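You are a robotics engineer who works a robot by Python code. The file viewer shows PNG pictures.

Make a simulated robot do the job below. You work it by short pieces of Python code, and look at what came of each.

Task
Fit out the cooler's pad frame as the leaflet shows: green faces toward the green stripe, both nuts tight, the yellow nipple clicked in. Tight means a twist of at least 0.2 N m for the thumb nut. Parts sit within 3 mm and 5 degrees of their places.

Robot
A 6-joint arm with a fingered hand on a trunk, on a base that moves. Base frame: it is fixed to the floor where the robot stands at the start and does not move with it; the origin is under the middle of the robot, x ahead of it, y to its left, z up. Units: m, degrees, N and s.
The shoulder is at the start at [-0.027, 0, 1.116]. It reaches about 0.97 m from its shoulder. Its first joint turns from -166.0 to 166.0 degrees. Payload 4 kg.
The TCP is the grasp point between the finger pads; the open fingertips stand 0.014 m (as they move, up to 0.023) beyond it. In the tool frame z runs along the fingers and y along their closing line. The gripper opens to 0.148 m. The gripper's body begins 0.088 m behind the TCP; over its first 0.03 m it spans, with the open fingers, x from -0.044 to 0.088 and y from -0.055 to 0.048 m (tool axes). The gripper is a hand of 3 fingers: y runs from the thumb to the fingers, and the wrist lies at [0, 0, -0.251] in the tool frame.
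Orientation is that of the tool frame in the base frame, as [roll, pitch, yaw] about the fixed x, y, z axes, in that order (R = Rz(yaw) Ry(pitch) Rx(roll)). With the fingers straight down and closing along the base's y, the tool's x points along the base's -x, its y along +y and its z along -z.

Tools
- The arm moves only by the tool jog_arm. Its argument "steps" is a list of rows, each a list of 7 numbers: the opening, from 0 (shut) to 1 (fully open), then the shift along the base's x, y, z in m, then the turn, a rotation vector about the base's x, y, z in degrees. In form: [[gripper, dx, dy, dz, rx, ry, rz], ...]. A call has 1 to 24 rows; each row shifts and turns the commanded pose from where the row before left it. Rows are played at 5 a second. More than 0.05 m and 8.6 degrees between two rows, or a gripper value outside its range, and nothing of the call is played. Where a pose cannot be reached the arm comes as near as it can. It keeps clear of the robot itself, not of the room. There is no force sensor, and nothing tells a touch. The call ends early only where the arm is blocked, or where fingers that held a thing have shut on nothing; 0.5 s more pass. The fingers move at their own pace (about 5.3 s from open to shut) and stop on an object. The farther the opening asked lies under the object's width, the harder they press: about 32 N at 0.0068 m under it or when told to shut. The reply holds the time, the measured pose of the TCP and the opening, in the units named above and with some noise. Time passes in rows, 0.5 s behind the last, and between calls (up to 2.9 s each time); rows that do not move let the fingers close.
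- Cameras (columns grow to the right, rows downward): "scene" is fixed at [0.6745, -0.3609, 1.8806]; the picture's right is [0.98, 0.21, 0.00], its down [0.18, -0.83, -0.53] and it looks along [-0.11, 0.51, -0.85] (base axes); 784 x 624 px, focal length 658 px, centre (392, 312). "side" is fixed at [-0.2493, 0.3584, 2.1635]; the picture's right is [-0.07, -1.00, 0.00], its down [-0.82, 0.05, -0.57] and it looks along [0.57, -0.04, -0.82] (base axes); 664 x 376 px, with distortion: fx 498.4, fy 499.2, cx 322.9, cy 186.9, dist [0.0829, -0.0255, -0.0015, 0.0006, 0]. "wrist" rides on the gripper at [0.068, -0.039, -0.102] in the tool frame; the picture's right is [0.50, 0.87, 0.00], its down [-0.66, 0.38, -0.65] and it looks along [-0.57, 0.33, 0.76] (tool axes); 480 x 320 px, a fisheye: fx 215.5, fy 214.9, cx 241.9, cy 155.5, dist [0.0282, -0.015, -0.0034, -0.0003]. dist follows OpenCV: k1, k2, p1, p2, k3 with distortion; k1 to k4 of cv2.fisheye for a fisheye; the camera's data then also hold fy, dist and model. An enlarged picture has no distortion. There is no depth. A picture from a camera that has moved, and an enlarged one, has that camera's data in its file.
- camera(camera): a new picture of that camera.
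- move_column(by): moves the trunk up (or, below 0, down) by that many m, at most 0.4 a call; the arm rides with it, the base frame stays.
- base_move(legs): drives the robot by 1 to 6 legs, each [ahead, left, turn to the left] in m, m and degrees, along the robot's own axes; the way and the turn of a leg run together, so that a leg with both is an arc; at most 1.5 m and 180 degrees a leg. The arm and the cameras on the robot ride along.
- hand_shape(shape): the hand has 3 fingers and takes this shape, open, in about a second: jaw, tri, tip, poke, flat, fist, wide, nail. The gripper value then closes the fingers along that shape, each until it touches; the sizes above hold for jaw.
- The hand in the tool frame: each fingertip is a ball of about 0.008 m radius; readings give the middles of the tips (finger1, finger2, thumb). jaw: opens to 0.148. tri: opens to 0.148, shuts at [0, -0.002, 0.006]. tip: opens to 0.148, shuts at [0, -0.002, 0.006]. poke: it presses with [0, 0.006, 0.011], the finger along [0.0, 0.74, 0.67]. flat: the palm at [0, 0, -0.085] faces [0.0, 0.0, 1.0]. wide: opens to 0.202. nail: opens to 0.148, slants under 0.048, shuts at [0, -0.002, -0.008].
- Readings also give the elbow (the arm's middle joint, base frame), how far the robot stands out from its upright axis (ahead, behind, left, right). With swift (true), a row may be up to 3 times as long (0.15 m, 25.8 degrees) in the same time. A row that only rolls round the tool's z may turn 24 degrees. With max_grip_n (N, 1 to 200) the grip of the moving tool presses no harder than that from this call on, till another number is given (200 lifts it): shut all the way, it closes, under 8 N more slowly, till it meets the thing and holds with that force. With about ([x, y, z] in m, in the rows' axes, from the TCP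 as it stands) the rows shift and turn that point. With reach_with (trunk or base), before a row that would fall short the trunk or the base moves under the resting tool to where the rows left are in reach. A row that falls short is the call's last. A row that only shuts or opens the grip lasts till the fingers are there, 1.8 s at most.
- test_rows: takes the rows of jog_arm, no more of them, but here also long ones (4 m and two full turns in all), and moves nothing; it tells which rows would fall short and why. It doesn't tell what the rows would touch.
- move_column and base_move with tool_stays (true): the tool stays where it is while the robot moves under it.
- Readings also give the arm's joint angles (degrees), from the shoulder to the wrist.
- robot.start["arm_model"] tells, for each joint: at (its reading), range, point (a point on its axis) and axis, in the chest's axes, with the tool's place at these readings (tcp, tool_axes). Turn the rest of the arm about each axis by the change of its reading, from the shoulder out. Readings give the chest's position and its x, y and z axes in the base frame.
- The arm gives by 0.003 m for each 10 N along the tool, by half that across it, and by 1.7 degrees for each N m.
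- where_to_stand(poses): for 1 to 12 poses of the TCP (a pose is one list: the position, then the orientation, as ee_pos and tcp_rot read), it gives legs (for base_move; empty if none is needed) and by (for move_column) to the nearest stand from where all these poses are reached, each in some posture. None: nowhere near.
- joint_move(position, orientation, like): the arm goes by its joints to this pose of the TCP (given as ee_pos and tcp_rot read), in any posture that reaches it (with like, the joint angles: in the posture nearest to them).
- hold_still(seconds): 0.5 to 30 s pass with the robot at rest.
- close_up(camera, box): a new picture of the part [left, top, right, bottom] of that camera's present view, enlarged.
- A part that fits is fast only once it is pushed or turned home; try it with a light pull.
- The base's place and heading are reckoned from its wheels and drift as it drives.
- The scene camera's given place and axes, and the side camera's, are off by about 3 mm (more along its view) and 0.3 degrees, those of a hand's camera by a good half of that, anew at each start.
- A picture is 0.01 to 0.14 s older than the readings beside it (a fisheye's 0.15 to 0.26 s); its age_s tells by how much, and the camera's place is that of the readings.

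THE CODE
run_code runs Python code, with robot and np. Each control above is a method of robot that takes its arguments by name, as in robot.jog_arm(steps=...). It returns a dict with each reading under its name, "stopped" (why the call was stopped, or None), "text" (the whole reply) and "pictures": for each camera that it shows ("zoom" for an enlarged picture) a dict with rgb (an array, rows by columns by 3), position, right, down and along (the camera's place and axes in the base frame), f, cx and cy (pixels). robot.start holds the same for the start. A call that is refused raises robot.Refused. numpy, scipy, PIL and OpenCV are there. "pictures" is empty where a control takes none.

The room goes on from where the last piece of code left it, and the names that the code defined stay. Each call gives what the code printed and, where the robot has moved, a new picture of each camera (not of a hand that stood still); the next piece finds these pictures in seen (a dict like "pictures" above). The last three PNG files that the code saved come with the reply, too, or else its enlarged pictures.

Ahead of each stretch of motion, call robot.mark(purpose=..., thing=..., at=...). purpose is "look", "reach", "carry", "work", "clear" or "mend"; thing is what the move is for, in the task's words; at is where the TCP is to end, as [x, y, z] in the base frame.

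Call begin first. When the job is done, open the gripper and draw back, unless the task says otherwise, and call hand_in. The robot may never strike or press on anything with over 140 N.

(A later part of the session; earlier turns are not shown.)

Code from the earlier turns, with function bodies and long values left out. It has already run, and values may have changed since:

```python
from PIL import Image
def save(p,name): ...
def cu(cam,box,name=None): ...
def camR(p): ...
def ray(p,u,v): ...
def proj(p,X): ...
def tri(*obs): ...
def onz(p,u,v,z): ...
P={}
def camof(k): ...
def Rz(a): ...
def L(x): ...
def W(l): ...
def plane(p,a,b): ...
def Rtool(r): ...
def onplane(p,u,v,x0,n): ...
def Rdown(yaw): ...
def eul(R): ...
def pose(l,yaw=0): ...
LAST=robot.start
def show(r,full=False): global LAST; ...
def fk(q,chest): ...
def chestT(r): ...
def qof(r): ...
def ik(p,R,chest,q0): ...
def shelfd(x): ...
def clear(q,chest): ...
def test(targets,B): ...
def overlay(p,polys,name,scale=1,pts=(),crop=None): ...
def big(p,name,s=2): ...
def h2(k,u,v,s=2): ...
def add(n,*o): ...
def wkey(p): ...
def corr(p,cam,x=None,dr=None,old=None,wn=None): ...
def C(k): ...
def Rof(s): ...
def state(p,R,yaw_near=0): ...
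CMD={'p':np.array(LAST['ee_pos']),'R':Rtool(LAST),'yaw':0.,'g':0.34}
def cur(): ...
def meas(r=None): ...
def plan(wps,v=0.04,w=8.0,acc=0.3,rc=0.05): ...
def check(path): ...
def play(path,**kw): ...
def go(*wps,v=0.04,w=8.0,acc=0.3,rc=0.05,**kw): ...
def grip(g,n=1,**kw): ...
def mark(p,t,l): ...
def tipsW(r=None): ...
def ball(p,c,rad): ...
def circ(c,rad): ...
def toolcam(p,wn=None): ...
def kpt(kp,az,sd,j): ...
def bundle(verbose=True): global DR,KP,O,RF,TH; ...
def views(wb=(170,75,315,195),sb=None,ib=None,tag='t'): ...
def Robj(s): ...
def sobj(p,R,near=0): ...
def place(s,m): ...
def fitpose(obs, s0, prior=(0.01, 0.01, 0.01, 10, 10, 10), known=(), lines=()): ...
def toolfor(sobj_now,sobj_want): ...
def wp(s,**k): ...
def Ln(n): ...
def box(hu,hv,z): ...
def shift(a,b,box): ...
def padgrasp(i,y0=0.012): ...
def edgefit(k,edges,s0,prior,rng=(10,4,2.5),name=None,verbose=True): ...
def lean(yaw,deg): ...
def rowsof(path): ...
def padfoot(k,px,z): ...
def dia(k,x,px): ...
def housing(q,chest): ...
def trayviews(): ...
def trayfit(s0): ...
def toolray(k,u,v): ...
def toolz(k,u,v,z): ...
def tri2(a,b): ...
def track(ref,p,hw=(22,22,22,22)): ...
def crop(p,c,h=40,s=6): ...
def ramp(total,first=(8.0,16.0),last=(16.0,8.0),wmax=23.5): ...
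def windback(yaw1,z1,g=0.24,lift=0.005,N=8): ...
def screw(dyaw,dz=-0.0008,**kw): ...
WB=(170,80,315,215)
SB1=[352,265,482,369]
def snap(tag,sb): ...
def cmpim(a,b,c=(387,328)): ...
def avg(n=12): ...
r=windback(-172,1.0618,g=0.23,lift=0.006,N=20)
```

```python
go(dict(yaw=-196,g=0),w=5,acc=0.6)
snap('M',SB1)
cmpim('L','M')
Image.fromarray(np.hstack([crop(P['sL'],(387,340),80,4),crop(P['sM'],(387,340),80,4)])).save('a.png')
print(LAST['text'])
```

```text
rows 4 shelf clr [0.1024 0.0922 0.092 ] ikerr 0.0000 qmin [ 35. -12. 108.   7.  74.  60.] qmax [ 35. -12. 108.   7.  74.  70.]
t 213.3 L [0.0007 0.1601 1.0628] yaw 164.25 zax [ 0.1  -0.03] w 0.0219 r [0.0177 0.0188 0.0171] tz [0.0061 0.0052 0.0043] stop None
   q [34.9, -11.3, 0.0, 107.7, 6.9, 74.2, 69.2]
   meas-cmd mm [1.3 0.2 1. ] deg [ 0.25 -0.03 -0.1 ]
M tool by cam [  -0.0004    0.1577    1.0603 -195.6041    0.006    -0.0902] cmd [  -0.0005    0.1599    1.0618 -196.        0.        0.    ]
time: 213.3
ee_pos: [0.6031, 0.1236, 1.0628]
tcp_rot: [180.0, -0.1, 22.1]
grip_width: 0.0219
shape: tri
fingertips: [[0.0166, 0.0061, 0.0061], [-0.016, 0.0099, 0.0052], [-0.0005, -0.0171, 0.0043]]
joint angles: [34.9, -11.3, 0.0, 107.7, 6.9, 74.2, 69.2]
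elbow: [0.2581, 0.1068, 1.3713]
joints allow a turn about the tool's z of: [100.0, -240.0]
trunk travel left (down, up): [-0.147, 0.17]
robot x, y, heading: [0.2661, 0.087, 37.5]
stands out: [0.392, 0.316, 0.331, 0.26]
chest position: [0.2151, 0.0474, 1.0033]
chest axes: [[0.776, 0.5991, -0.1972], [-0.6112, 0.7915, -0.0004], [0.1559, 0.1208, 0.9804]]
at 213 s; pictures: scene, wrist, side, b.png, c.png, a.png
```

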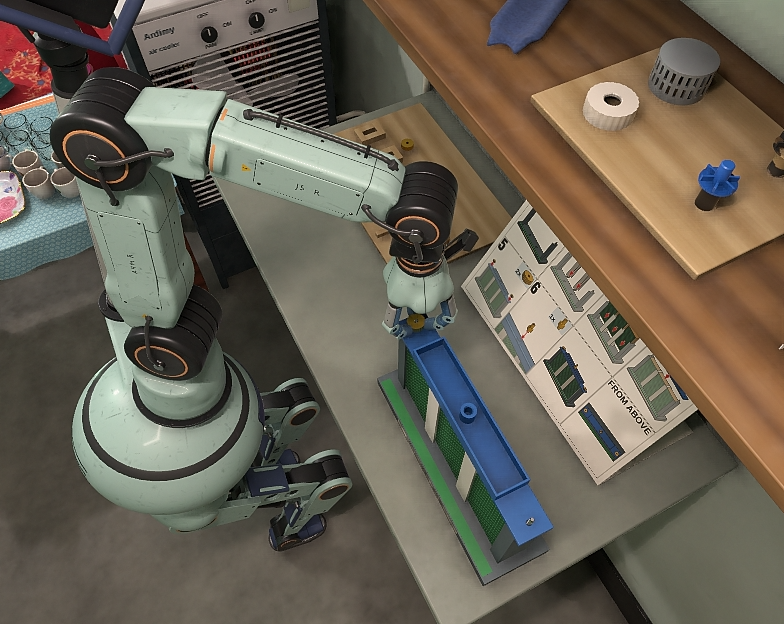

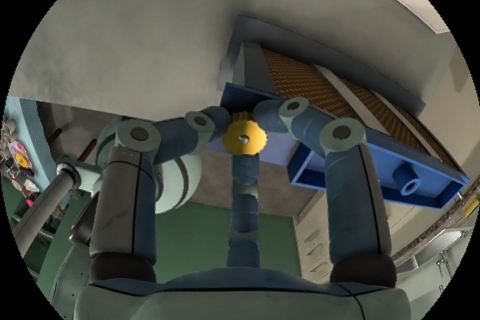

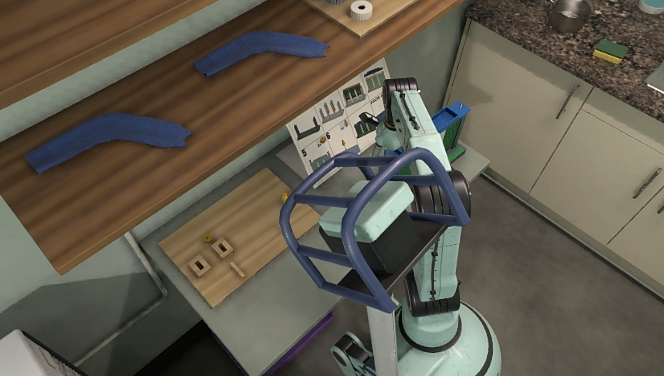

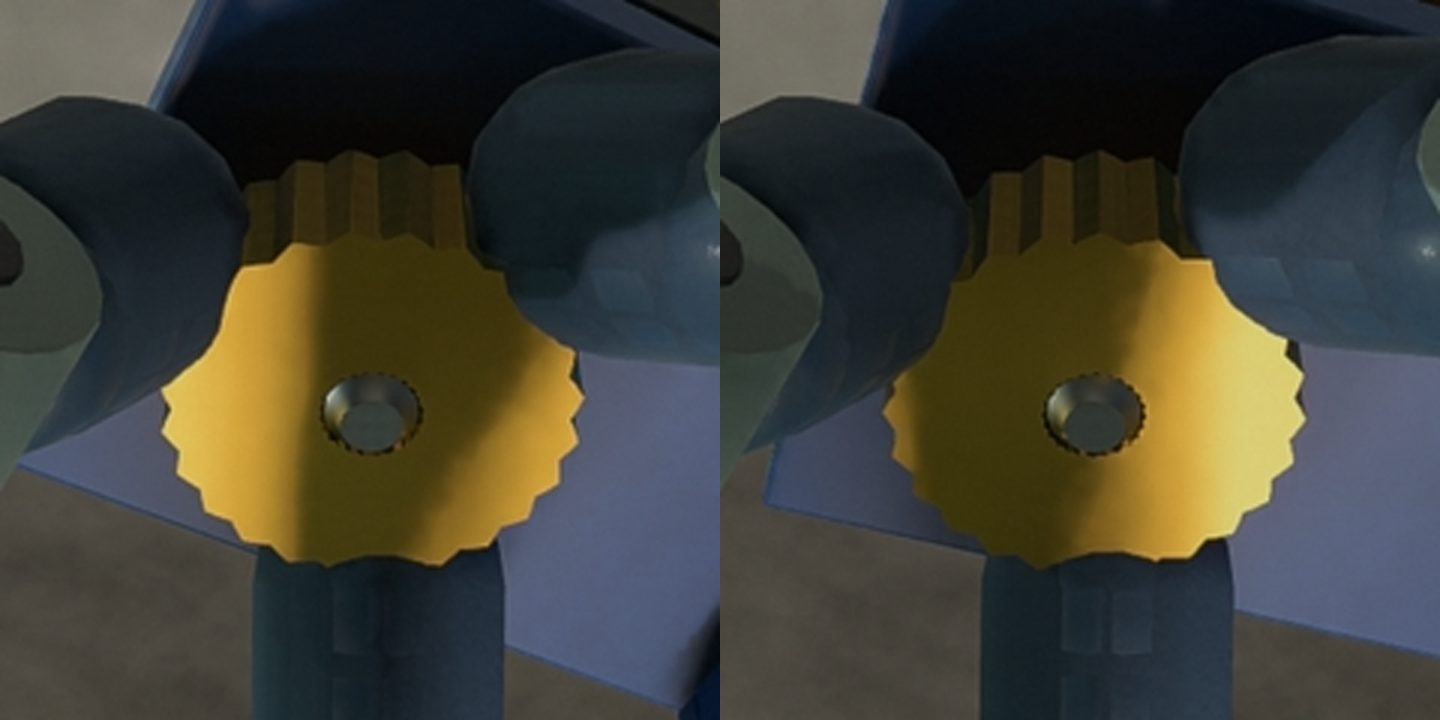

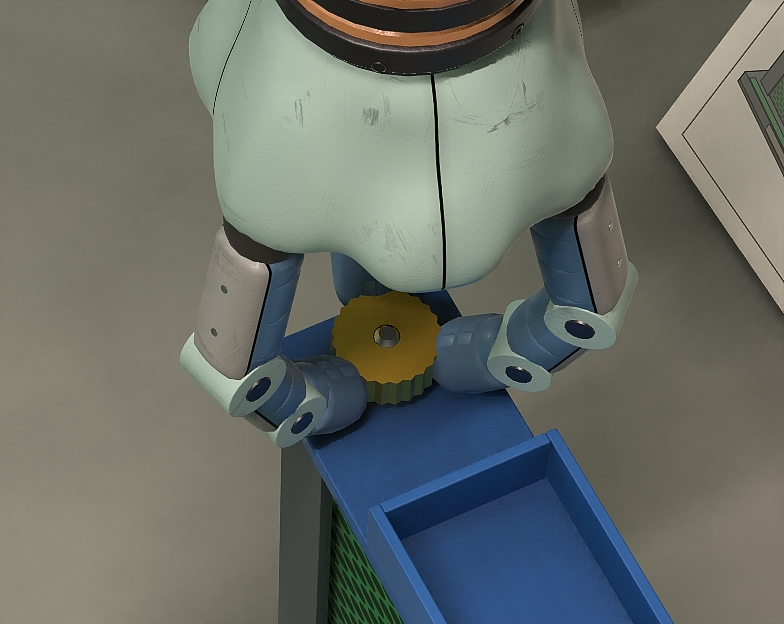

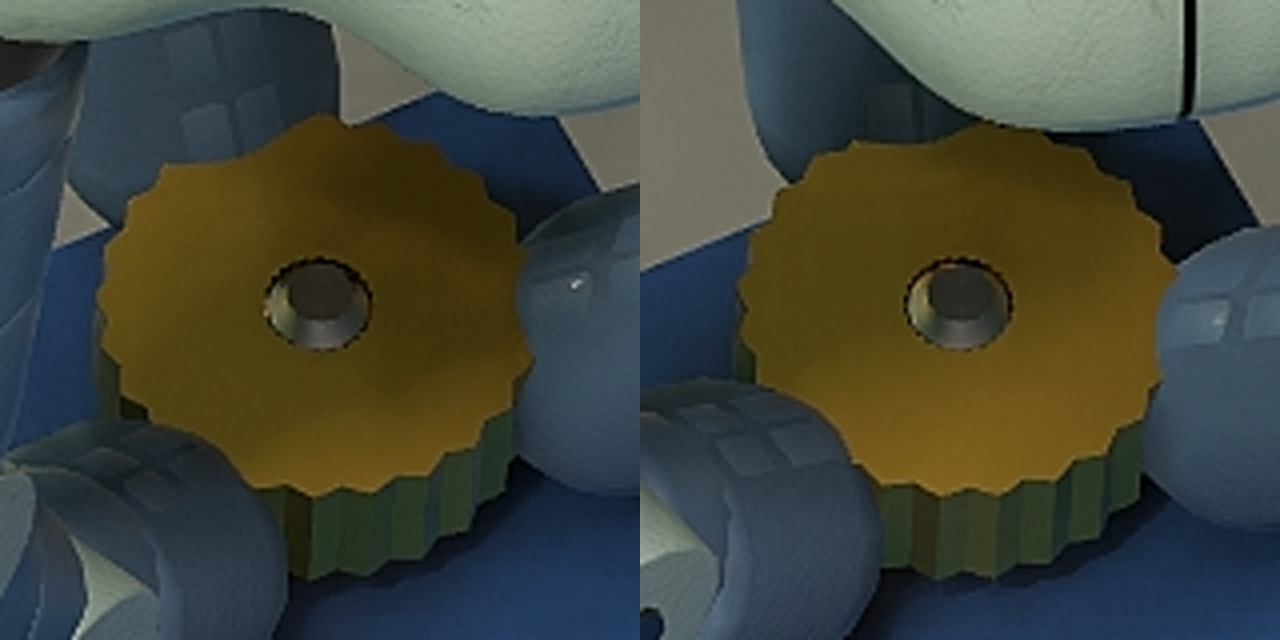

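```python
go(dict(yaw=-206,g=0),w=5,acc=0.6)
snap('N',SB1)
cmpim('M','N')
Image.fromarray(np.hstack([crop(P['sM'],(387,340),80,4),crop(P['sN'],(387,340),80,4)])).save('a.png')
print(LAST['text'])
print('tray',shift(P['sA'],P['sN'],(360,480,480,580)))
```

```text
rows 3 shelf clr [0.1023 0.0922 0.092 ] ikerr 0.0000 qmin [ 35. -12. 108.   7.  74.  72.] qmax [ 35. -12. 108.   7.  74.  80.]
t 214.2 L [0.0015 0.1596 1.0624] yaw 154.55 zax [0.18 0.14] w 0.0219 r [0.0177 0.0188 0.0171] tz [0.0061 0.0052 0.0043] stop None
   q [34.8, -11.2, 0.0, 107.6, 6.9, 74.3, 79.2]
   meas-cmd mm [ 2.  -0.3  0.6] deg [ 0.55  0.14 -0.18]
N tool by cam [  -0.0003    0.1588    1.0625 -205.5038    0.1965   -0.0329] cmd [  -0.0005    0.1599    1.0618 -206.        0.        0.    ]
time: 214.2
ee_pos: [0.604, 0.1237, 1.0624]
tcp_rot: [-179.8, -0.1, 12.4]
grip_width: 0.0219
shape: tri
fingertips: [[0.0166, 0.0061, 0.0061], [-0.016, 0.0099, 0.0052], [-0.0005, -0.0171, 0.0043]]
joint angles: [34.8, -11.2, 0.0, 107.6, 6.9, 74.3, 79.2]
elbow: [0.2581, 0.1068, 1.3713]
joints allow a turn about the tool's z of: [90.0, -250.0]
trunk travel left (down, up): [-0.147, 0.17]
robot x, y, heading: [0.2662, 0.087, 37.5]
stands out: [0.396, 0.316, 0.331, 0.26]
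chest position: [0.2155, 0.0474, 1.0033]
chest axes: [[0.7759, 0.5991, -0.1975], [-0.6112, 0.7915, -0.0002], [0.1562, 0.1208, 0.9803]]
tray [-0.06  0.04  0.98]
at 214 s; pictures: scene, wrist, side, b.png, c.png, a.png
```

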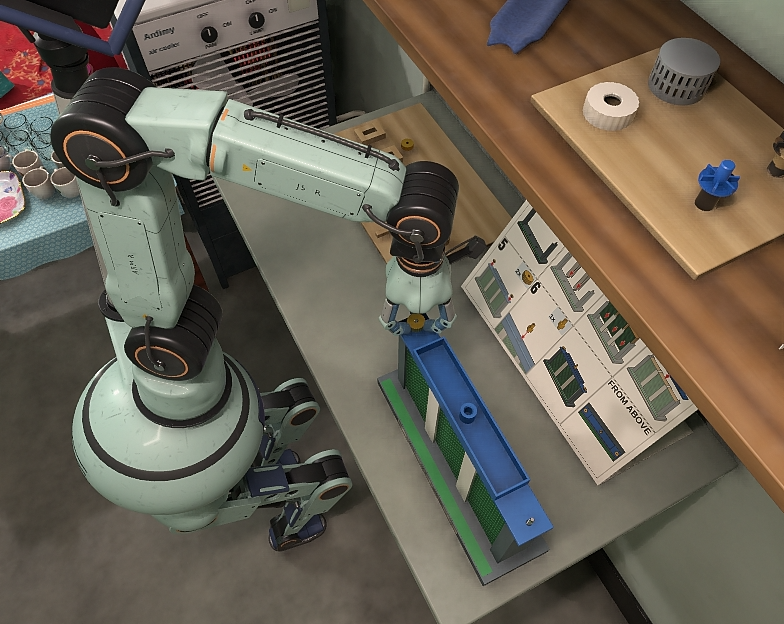

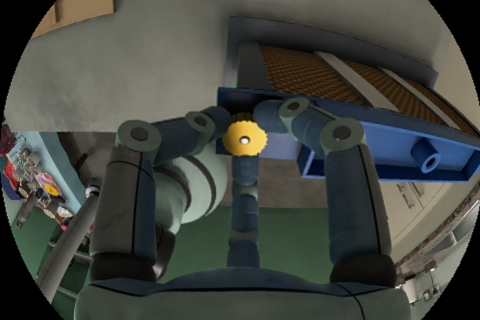

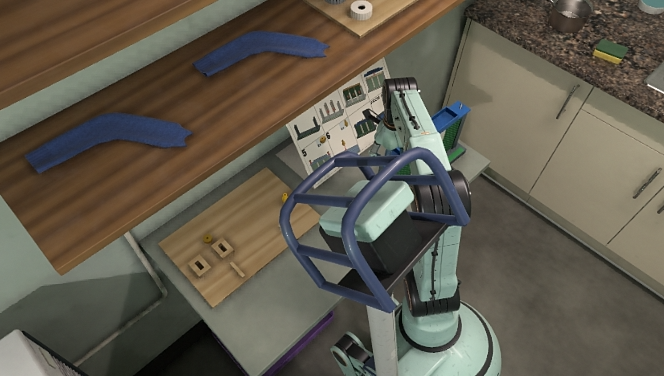

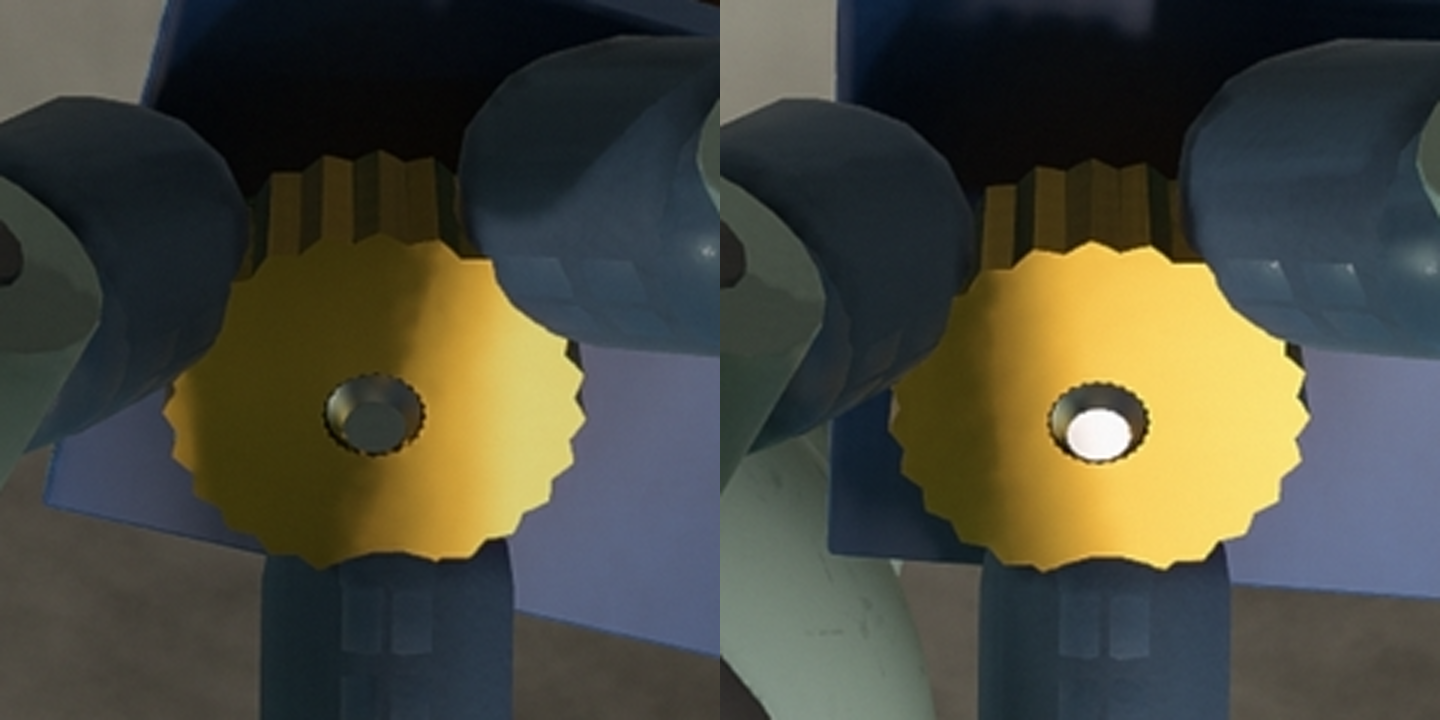

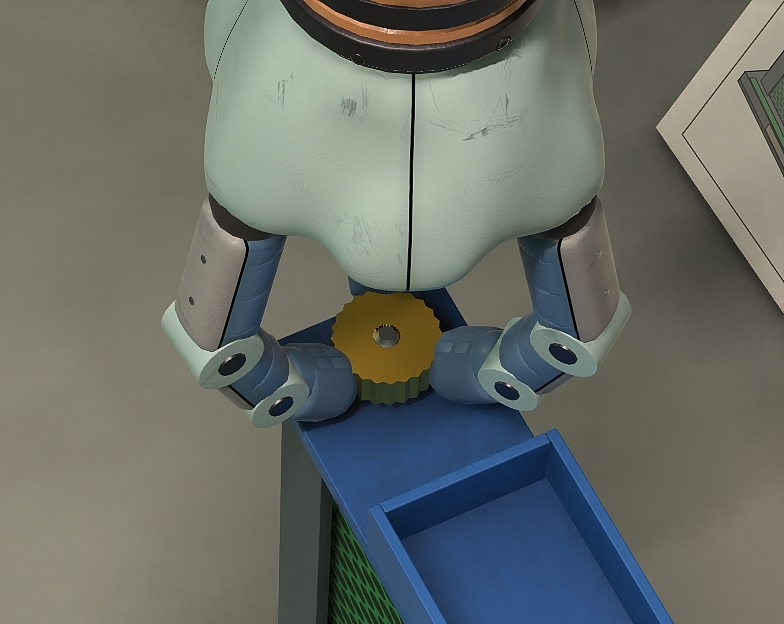

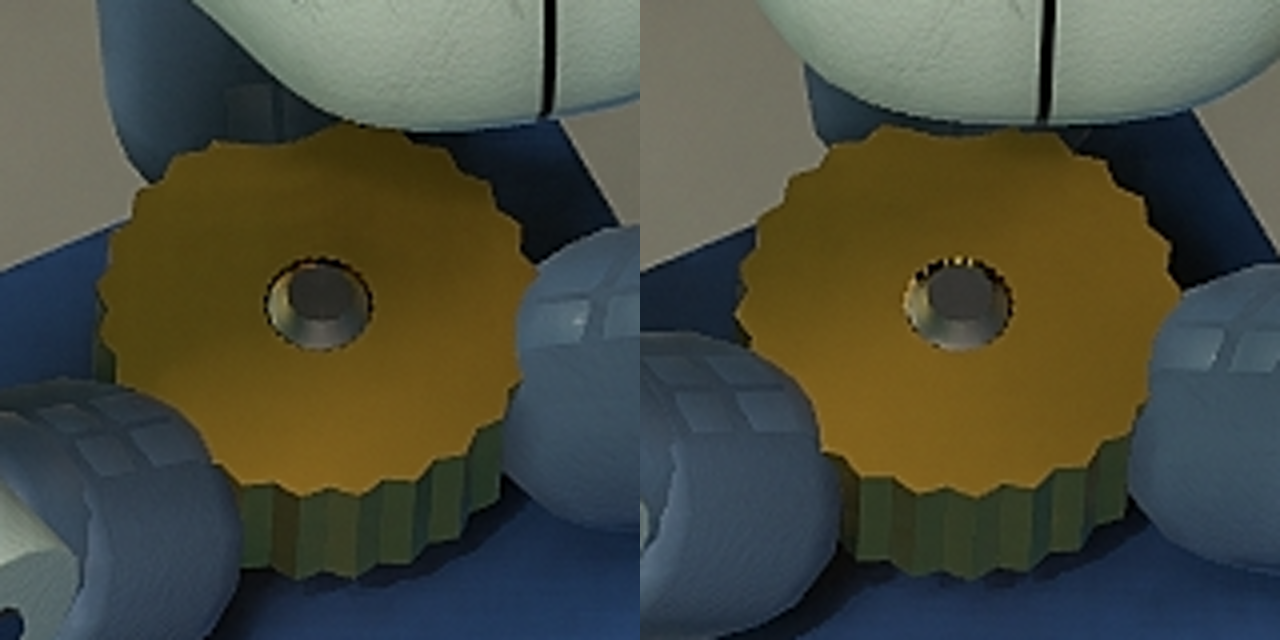

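```python
P['sc_n2']=cu('scene',[340,95,470,199],'b.png')
print(Ln('nut2'))
path=plan([dict(z=1.09,g=0.26),dict(l=[0.0,0.30,1.07],yaw=-180,g=0.31),dict(l=[0.2333,0.6503,0.955],yaw=-135),dict(z=0.915)],v=0.042,rc=[0.014,0.06,0.03])
m,em,qs=check(path);print(min(np.min(housing(q,chestT(LAST))) for q in qs))
print(np.round(path,3))
print(robot.test_rows(steps=rowsof(path))['text'][:600])
```

```text
[0.234  0.6481 0.8832]
rows 18 shelf clr [0.0794 0.0765 0.0763] ikerr 0.0000 qmin [-32. -19.  59.  -6.  69.  78.] qmax [ 35.  36. 113.   7.  78.  89.]
0.025401384445462808
[[  -0.001    0.16     1.074 -206.       0.       0.       0.112]
 [  -0.       0.174    1.088 -203.368    0.       0.       0.265]
 [  -0.       0.21     1.083 -196.691    0.       0.       0.278]
 [   0.       0.25     1.077 -189.295    0.       0.       0.292]
 [   0.006    0.289    1.07  -182.499    0.       0.       0.303]
 [   0.019    0.326    1.061 -176.821    0.       0.       0.309]
 [   0.04     0.359    1.05  -172.361    0.       0.       0.31 ]
 [   0.061    0.392    1.04  -168.196    0.       0.       0.31 ]
 [   0.083    0.424    1.029 -164.031    0.       0.       0.31 ]
 [   0.104    0.457    1.019 -159.865    0.       0.       0.31 ]
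 [   0.126    0.489    1.008 -155.7      0.       0.       0.31 ]
 [   0.148    0.522    0.997 -151.535    0.       0.       0.31 ]
 [   0.169    0.554    0.987 -147.37     0.       0.       0.31 ]
 [   0.191    0.586    0.976 -143.205    0.       0.       0.31 ]
 [   0.212    0.619    0.965 -139.04     0.       0.       0.31 ]
 [   0.23     0.646    0.95  -135.584    0.       0.       0.31 ]
 [   0.233    0.65     0.927 -135.       0.       0.       0.31 ]
 [   0.233    0.65     0.915 -135.       0.       0.       0.31 ]]
every row is in reach
fingertips at the last pose, as now bent (base frame): [[0.496, 0.669, 0.91], [0.497, 0.637, 0.911], [0.471, 0.655, 0.911]]
at 214 s; pictures: scene, wrist, side, b.png
```

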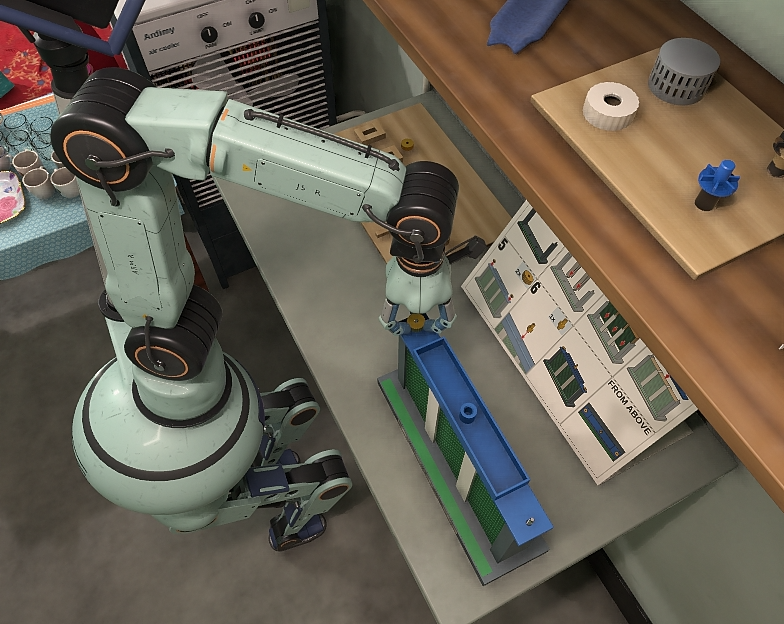

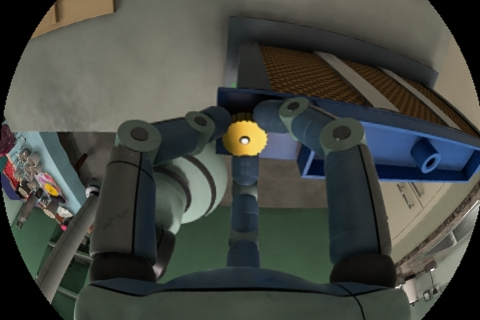

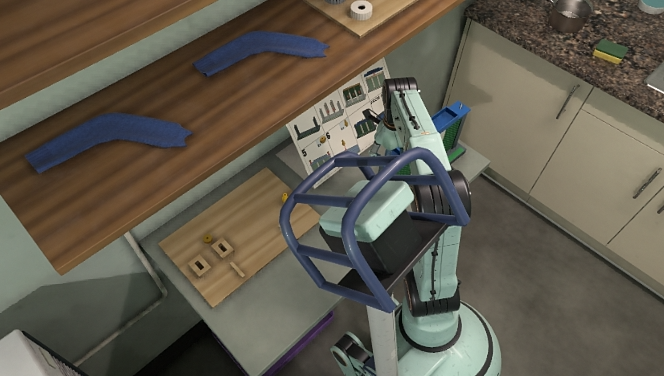

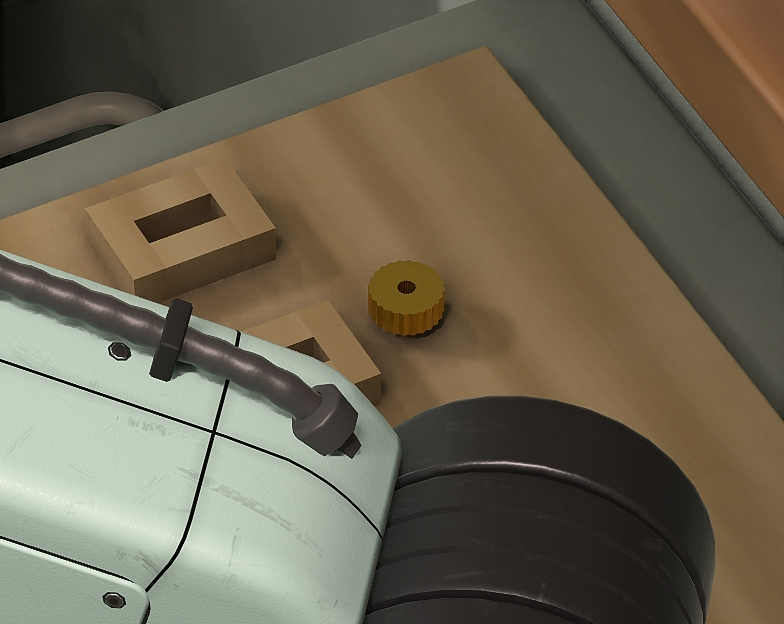

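```python
p=C('sc_n2')
print('nut',L(onz(p,406,287,0.8832)))
for nm,(a,b) in dict(h1=((275,228),(276,260)),h2=((381,374),(382,405))).items():
    lo=L(onz(p,*b,0.869))
    best=min(np.arange(0.87,0.9,0.0005),key=lambda z:np.linalg.norm(L(onz(p,*a,z))[:2]-lo[:2]));print(nm,lo,best)
n2=Ln('nut2')
for c in [(275,228),(329,301),(381,374),(134,281)]:
    d=L(onz(p,*c,0.885))-n2;print(c,np.round(d,4),'r %.4f az %.0f'%(np.hypot(*d[:2]),np.degrees(np.arctan2(d[1],d[0]))))
polys=[]
for yaw,col in((-135,'red'),):
    R=Rof(np.array([0,0,0,yaw,0,0]))
    for dvec in([0.866,0.5],[-0.866,0.5],[0,-1]):
        for rr,zz in((0.027,0.006),(0.042,-0.009)):
            c=L(W([n2[0],n2[1],0.8855])+R@np.array([dvec[0]*rr,dvec[1]*rr,zz]));polys.append((circ(c,0.008),col))
        d=c-n2;print('finger az',np.degrees(np.arctan2(d[1],d[0])))
overlay(p,polys,'b.png')
```

```text
nut [0.2337 0.6481 0.8832]
h1 [0.2045 0.6935 0.869 ] 0.8839999999999985
h2 [0.2074 0.6133 0.869 ] 0.8839999999999985
(275, 228) [-0.0301  0.0448  0.0018] r 0.0539 az 124
(329, 301) [-0.0285  0.004   0.0018] r 0.0288 az 172
(381, 374) [-0.0276 -0.0354  0.0018] r 0.0449 az -128
(134, 281) [-0.086   0.0425  0.0018] r 0.0960 az 154
finger az 14.999272219172598
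finger az -104.99927221917267
finger az 134.9999999999999
at 214 s; pictures: b.png
```

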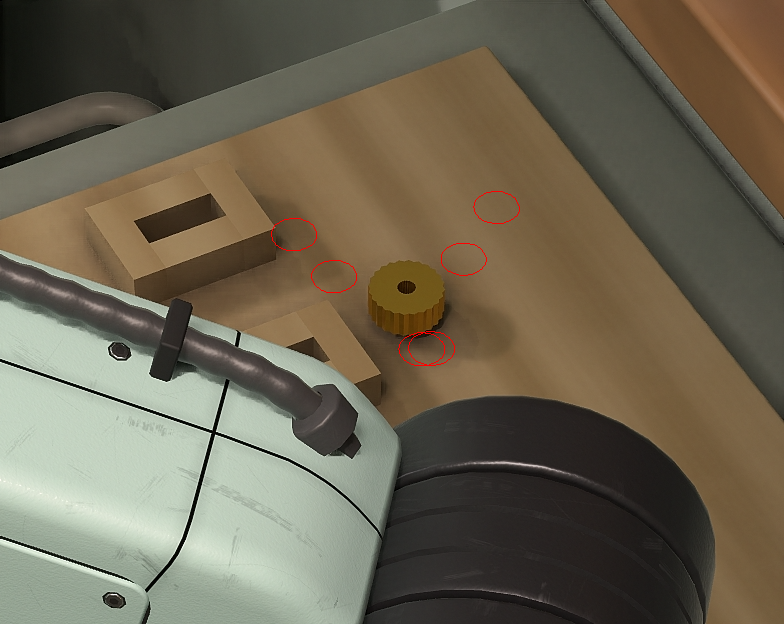

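```python
mark('clear','first thumb nut',[-0.0005,0.16,1.085])
grip(0.215)
mark('reach','second thumb nut',[0.234,0.6481,0.885])
path=plan([dict(z=1.095,g=0.24),dict(l=[0.0,0.30,1.07],yaw=-180,g=0.29),dict(l=[0.2333,0.6500,0.955],yaw=-135),dict(z=0.912)],v=0.042,acc=0.25,rc=[0.014,0.06,0.03])
m,em,qs=check(path);hs=min(housing(q,chestT(LAST)) for q in qs);print(hs);assert hs>0.015
print(np.round(path[:4],3))
play(path)
views(WB,[340,95,470,199],[165,205,275,267])
P['sO']=cu('scene',SB1)
print('nut by wrist',L(onz(C('wr_t'),240,150,0.8832)))
```

```text
t 216.0 L [0.0014 0.158  1.0615] yaw 154.05 zax [-0.    0.22] w 0.0324 r [0.0239 0.0229 0.0228] tz [0.0057 0.0053 0.0053] stop None
   q [34.9, -11.2, 0.0, 107.6, 6.9, 74.3, 79.7]
   meas-cmd mm [ 1.9 -1.9 -0.3] deg [0.05 0.22 0.  ]
rows 19 shelf clr [0.0786 0.0754 0.0752] ikerr 0.0000 qmin [-32. -19.  58.  -6.  69.  78.] qmax [ 35.  36. 113.   7.  79.  89.]
0.023625942776265313
[[  -0.001    0.16     1.072 -206.       0.       0.       0.223]
 [  -0.001    0.163    1.091 -205.367    0.       0.       0.239]
 [  -0.       0.192    1.089 -199.966    0.       0.       0.252]
 [  -0.       0.232    1.082 -192.68     0.       0.       0.266]]
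t 220.3 L [0.235  0.6486 0.9132] yaw -135.55 zax [-0.21  0.21] w 0.0443 r [0.0285 0.0303 0.0301] tz [0.0065 0.0058 0.0052] stop None
   q [-31.3, 36.5, 0.0, 60.6, -5.9, 73.1, 77.7]
   meas-cmd mm [ 1.7 -1.4  1.2] deg [-0.55  0.21  0.21]
tool by cam [   0.2332    0.6473    0.9128 -135.4335    0.1111    0.0618] cmd [   0.2333    0.65      0.912  -135.        0.        0.    ]
nut by wrist [0.2327 0.646  0.8832]
at 220 s; pictures: scene, wrist, side, a.png, b.png, c.png
```

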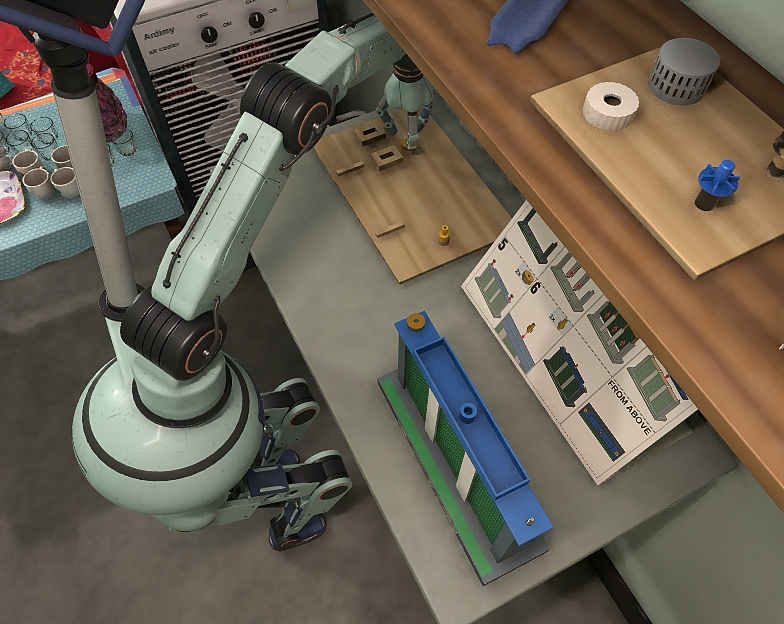

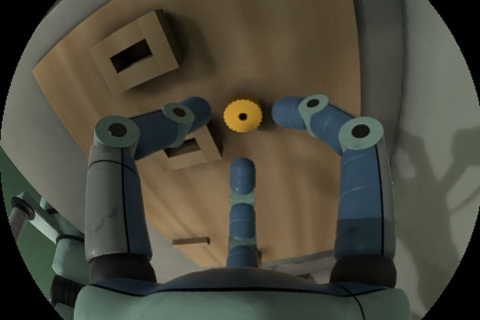

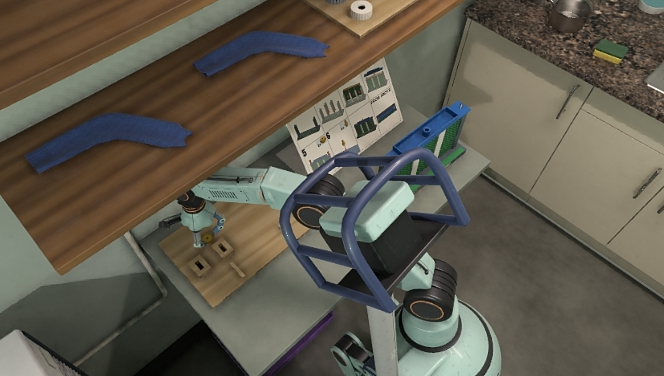

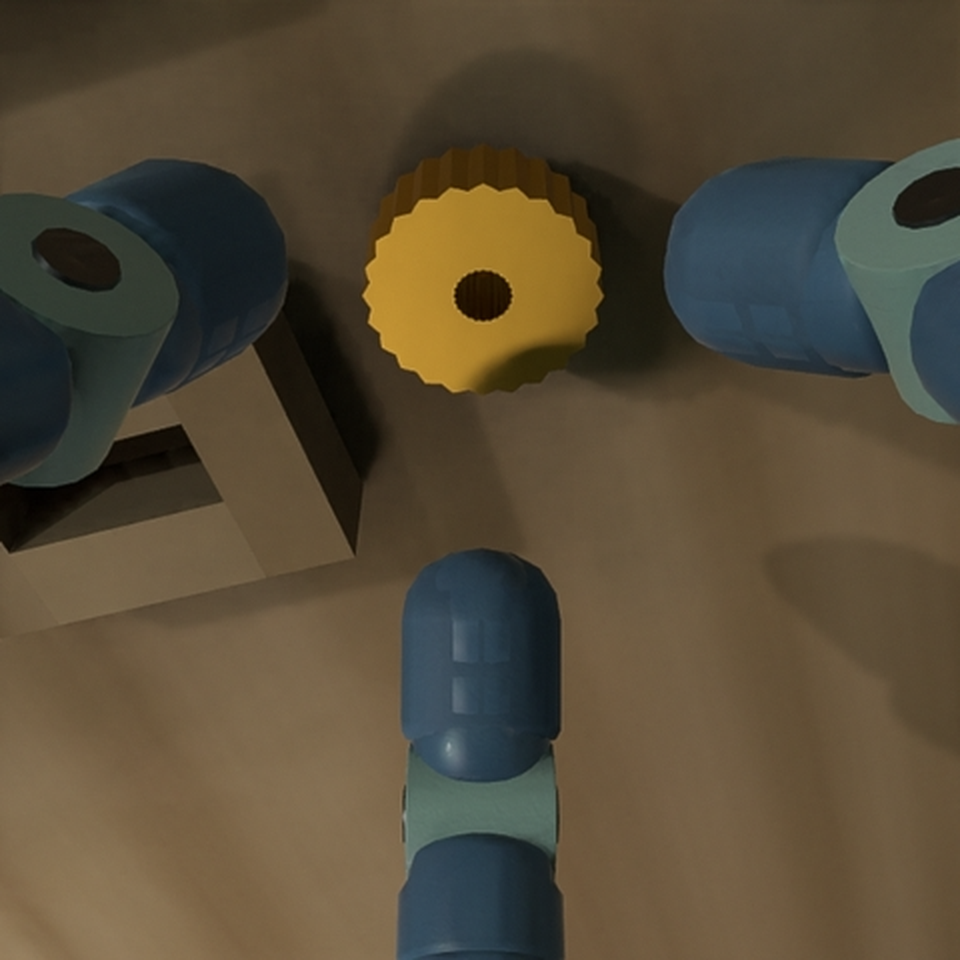

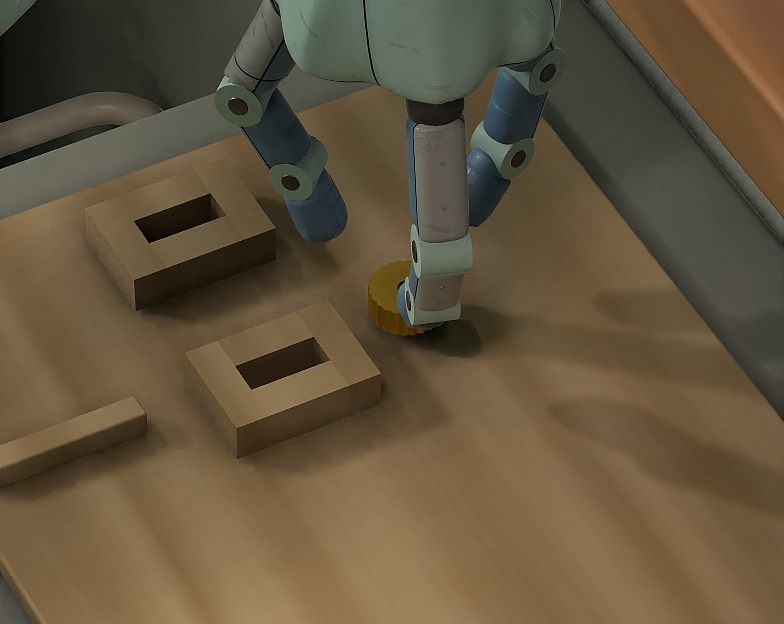

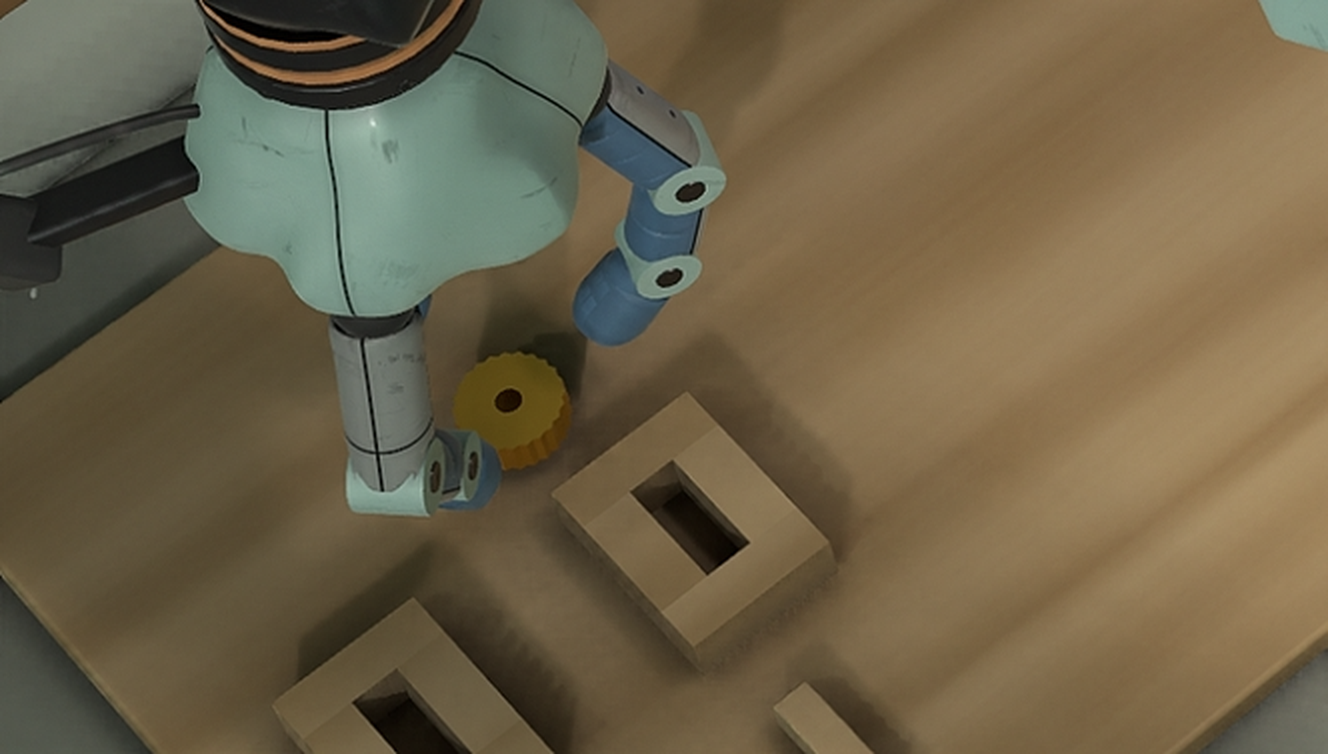

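```python
for z in (0.028,0.030,0.032):
    a=toolz(*h2('wr_t',362,296),z);b=toolz(*h2('wr_t',604,294),z);print(z,toolz(*h2('wr_t',483,295),z),np.linalg.norm(a-b))
P['wr_0']=P['w0']
print('held', np.linalg.norm(toolz(*h2('wr_0',346,443),0.002)-toolz(*h2('wr_0',627,424),0.002)))
Image.fromarray(np.hstack([crop(P['sN'],(387,340),80,4),crop(P['sO'],(387,340),80,4)])).save('a.png')
R=CMD['R'];d=toolz(*h2('wr_t',483,295),0.030);print('L offset',L(CMD['p']+R@d)-cur()[:3])
```

```text
0.028 [0.0003 0.0001 0.028 ] 0.026927610805597607
0.03 [-0.0008  0.0007  0.03  ] 0.027345122877672785
0.032 [-0.0018  0.0013  0.032 ] 0.027762634949747955
held 0.02715961339540111
L offset [-0.    -0.001 -0.03 ]
at 220 s; pictures: a.png
```

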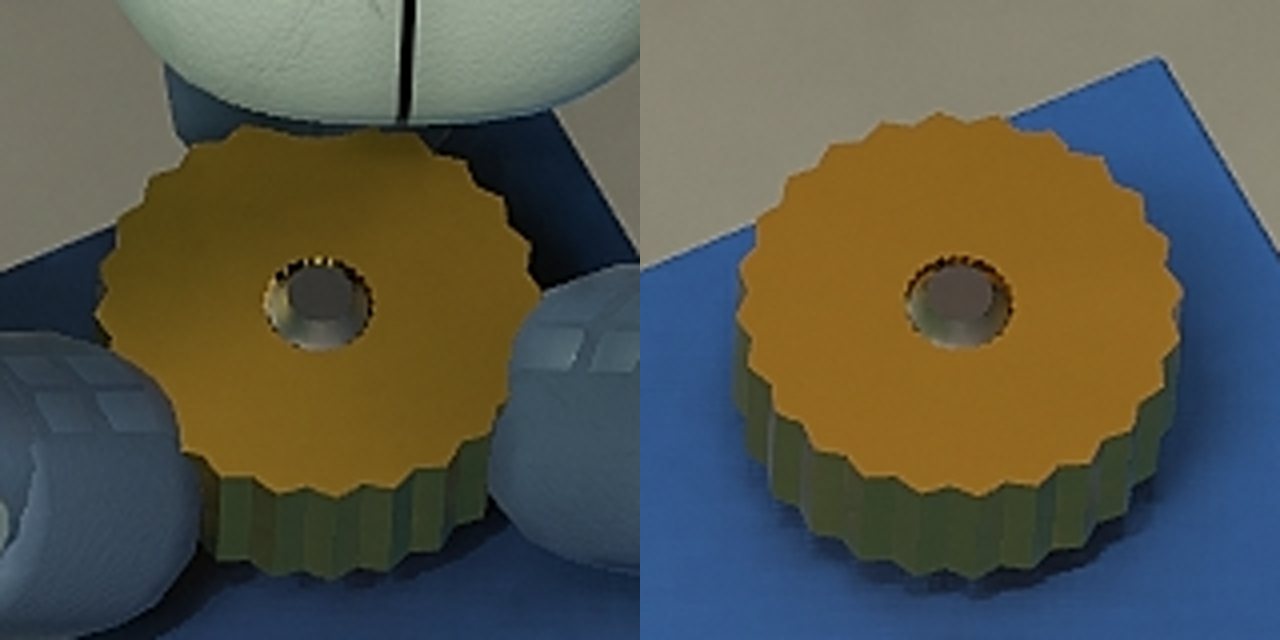

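```python
path=list(plan([dict(z=0.8848,g=0.245)],v=0.01,acc=0.5))
play(path)
grip(0,2,max_grip_n=6)
views(WB,[340,95,470,199],[165,205,275,267])
print(LAST['fingertips'])
```

```text
t 221.6 L [0.2326 0.6496 0.8857] yaw -135.55 zax [-0.14  0.28] w 0.0363 r [0.0263 0.0267 0.0262] tz [0.0069 0.0055 0.0059] stop None
   q [-31.1, 37.7, 0.0, 63.0, -6.0, 69.5, 77.9]
   meas-cmd mm [-0.7 -0.4  0.9] deg [-0.55  0.28  0.14]
t 222.8 L [0.233  0.6495 0.8853] yaw -135.55 zax [-0.21  0.21] w 0.0214 r [0.0197 0.0197 0.0171] tz [0.0055 0.006  0.0055] stop None
   q [-31.0, 37.8, 0.0, 62.9, -6.0, 69.5, 77.9]
   meas-cmd mm [-0.3 -0.5  0.5] deg [-0.55  0.21  0.21]
tool by cam [   0.2347    0.6486    0.8844 -135.449     0.1026   -0.0083] cmd [   0.2333    0.65      0.8848 -135.        0.        0.    ]
[[0.0169, 0.0102, 0.0055], [-0.0171, 0.0097, 0.006], [0.0003, -0.0171, 0.0055]]
at 223 s; pictures: scene, wrist, side, a.png, b.png, c.png
```

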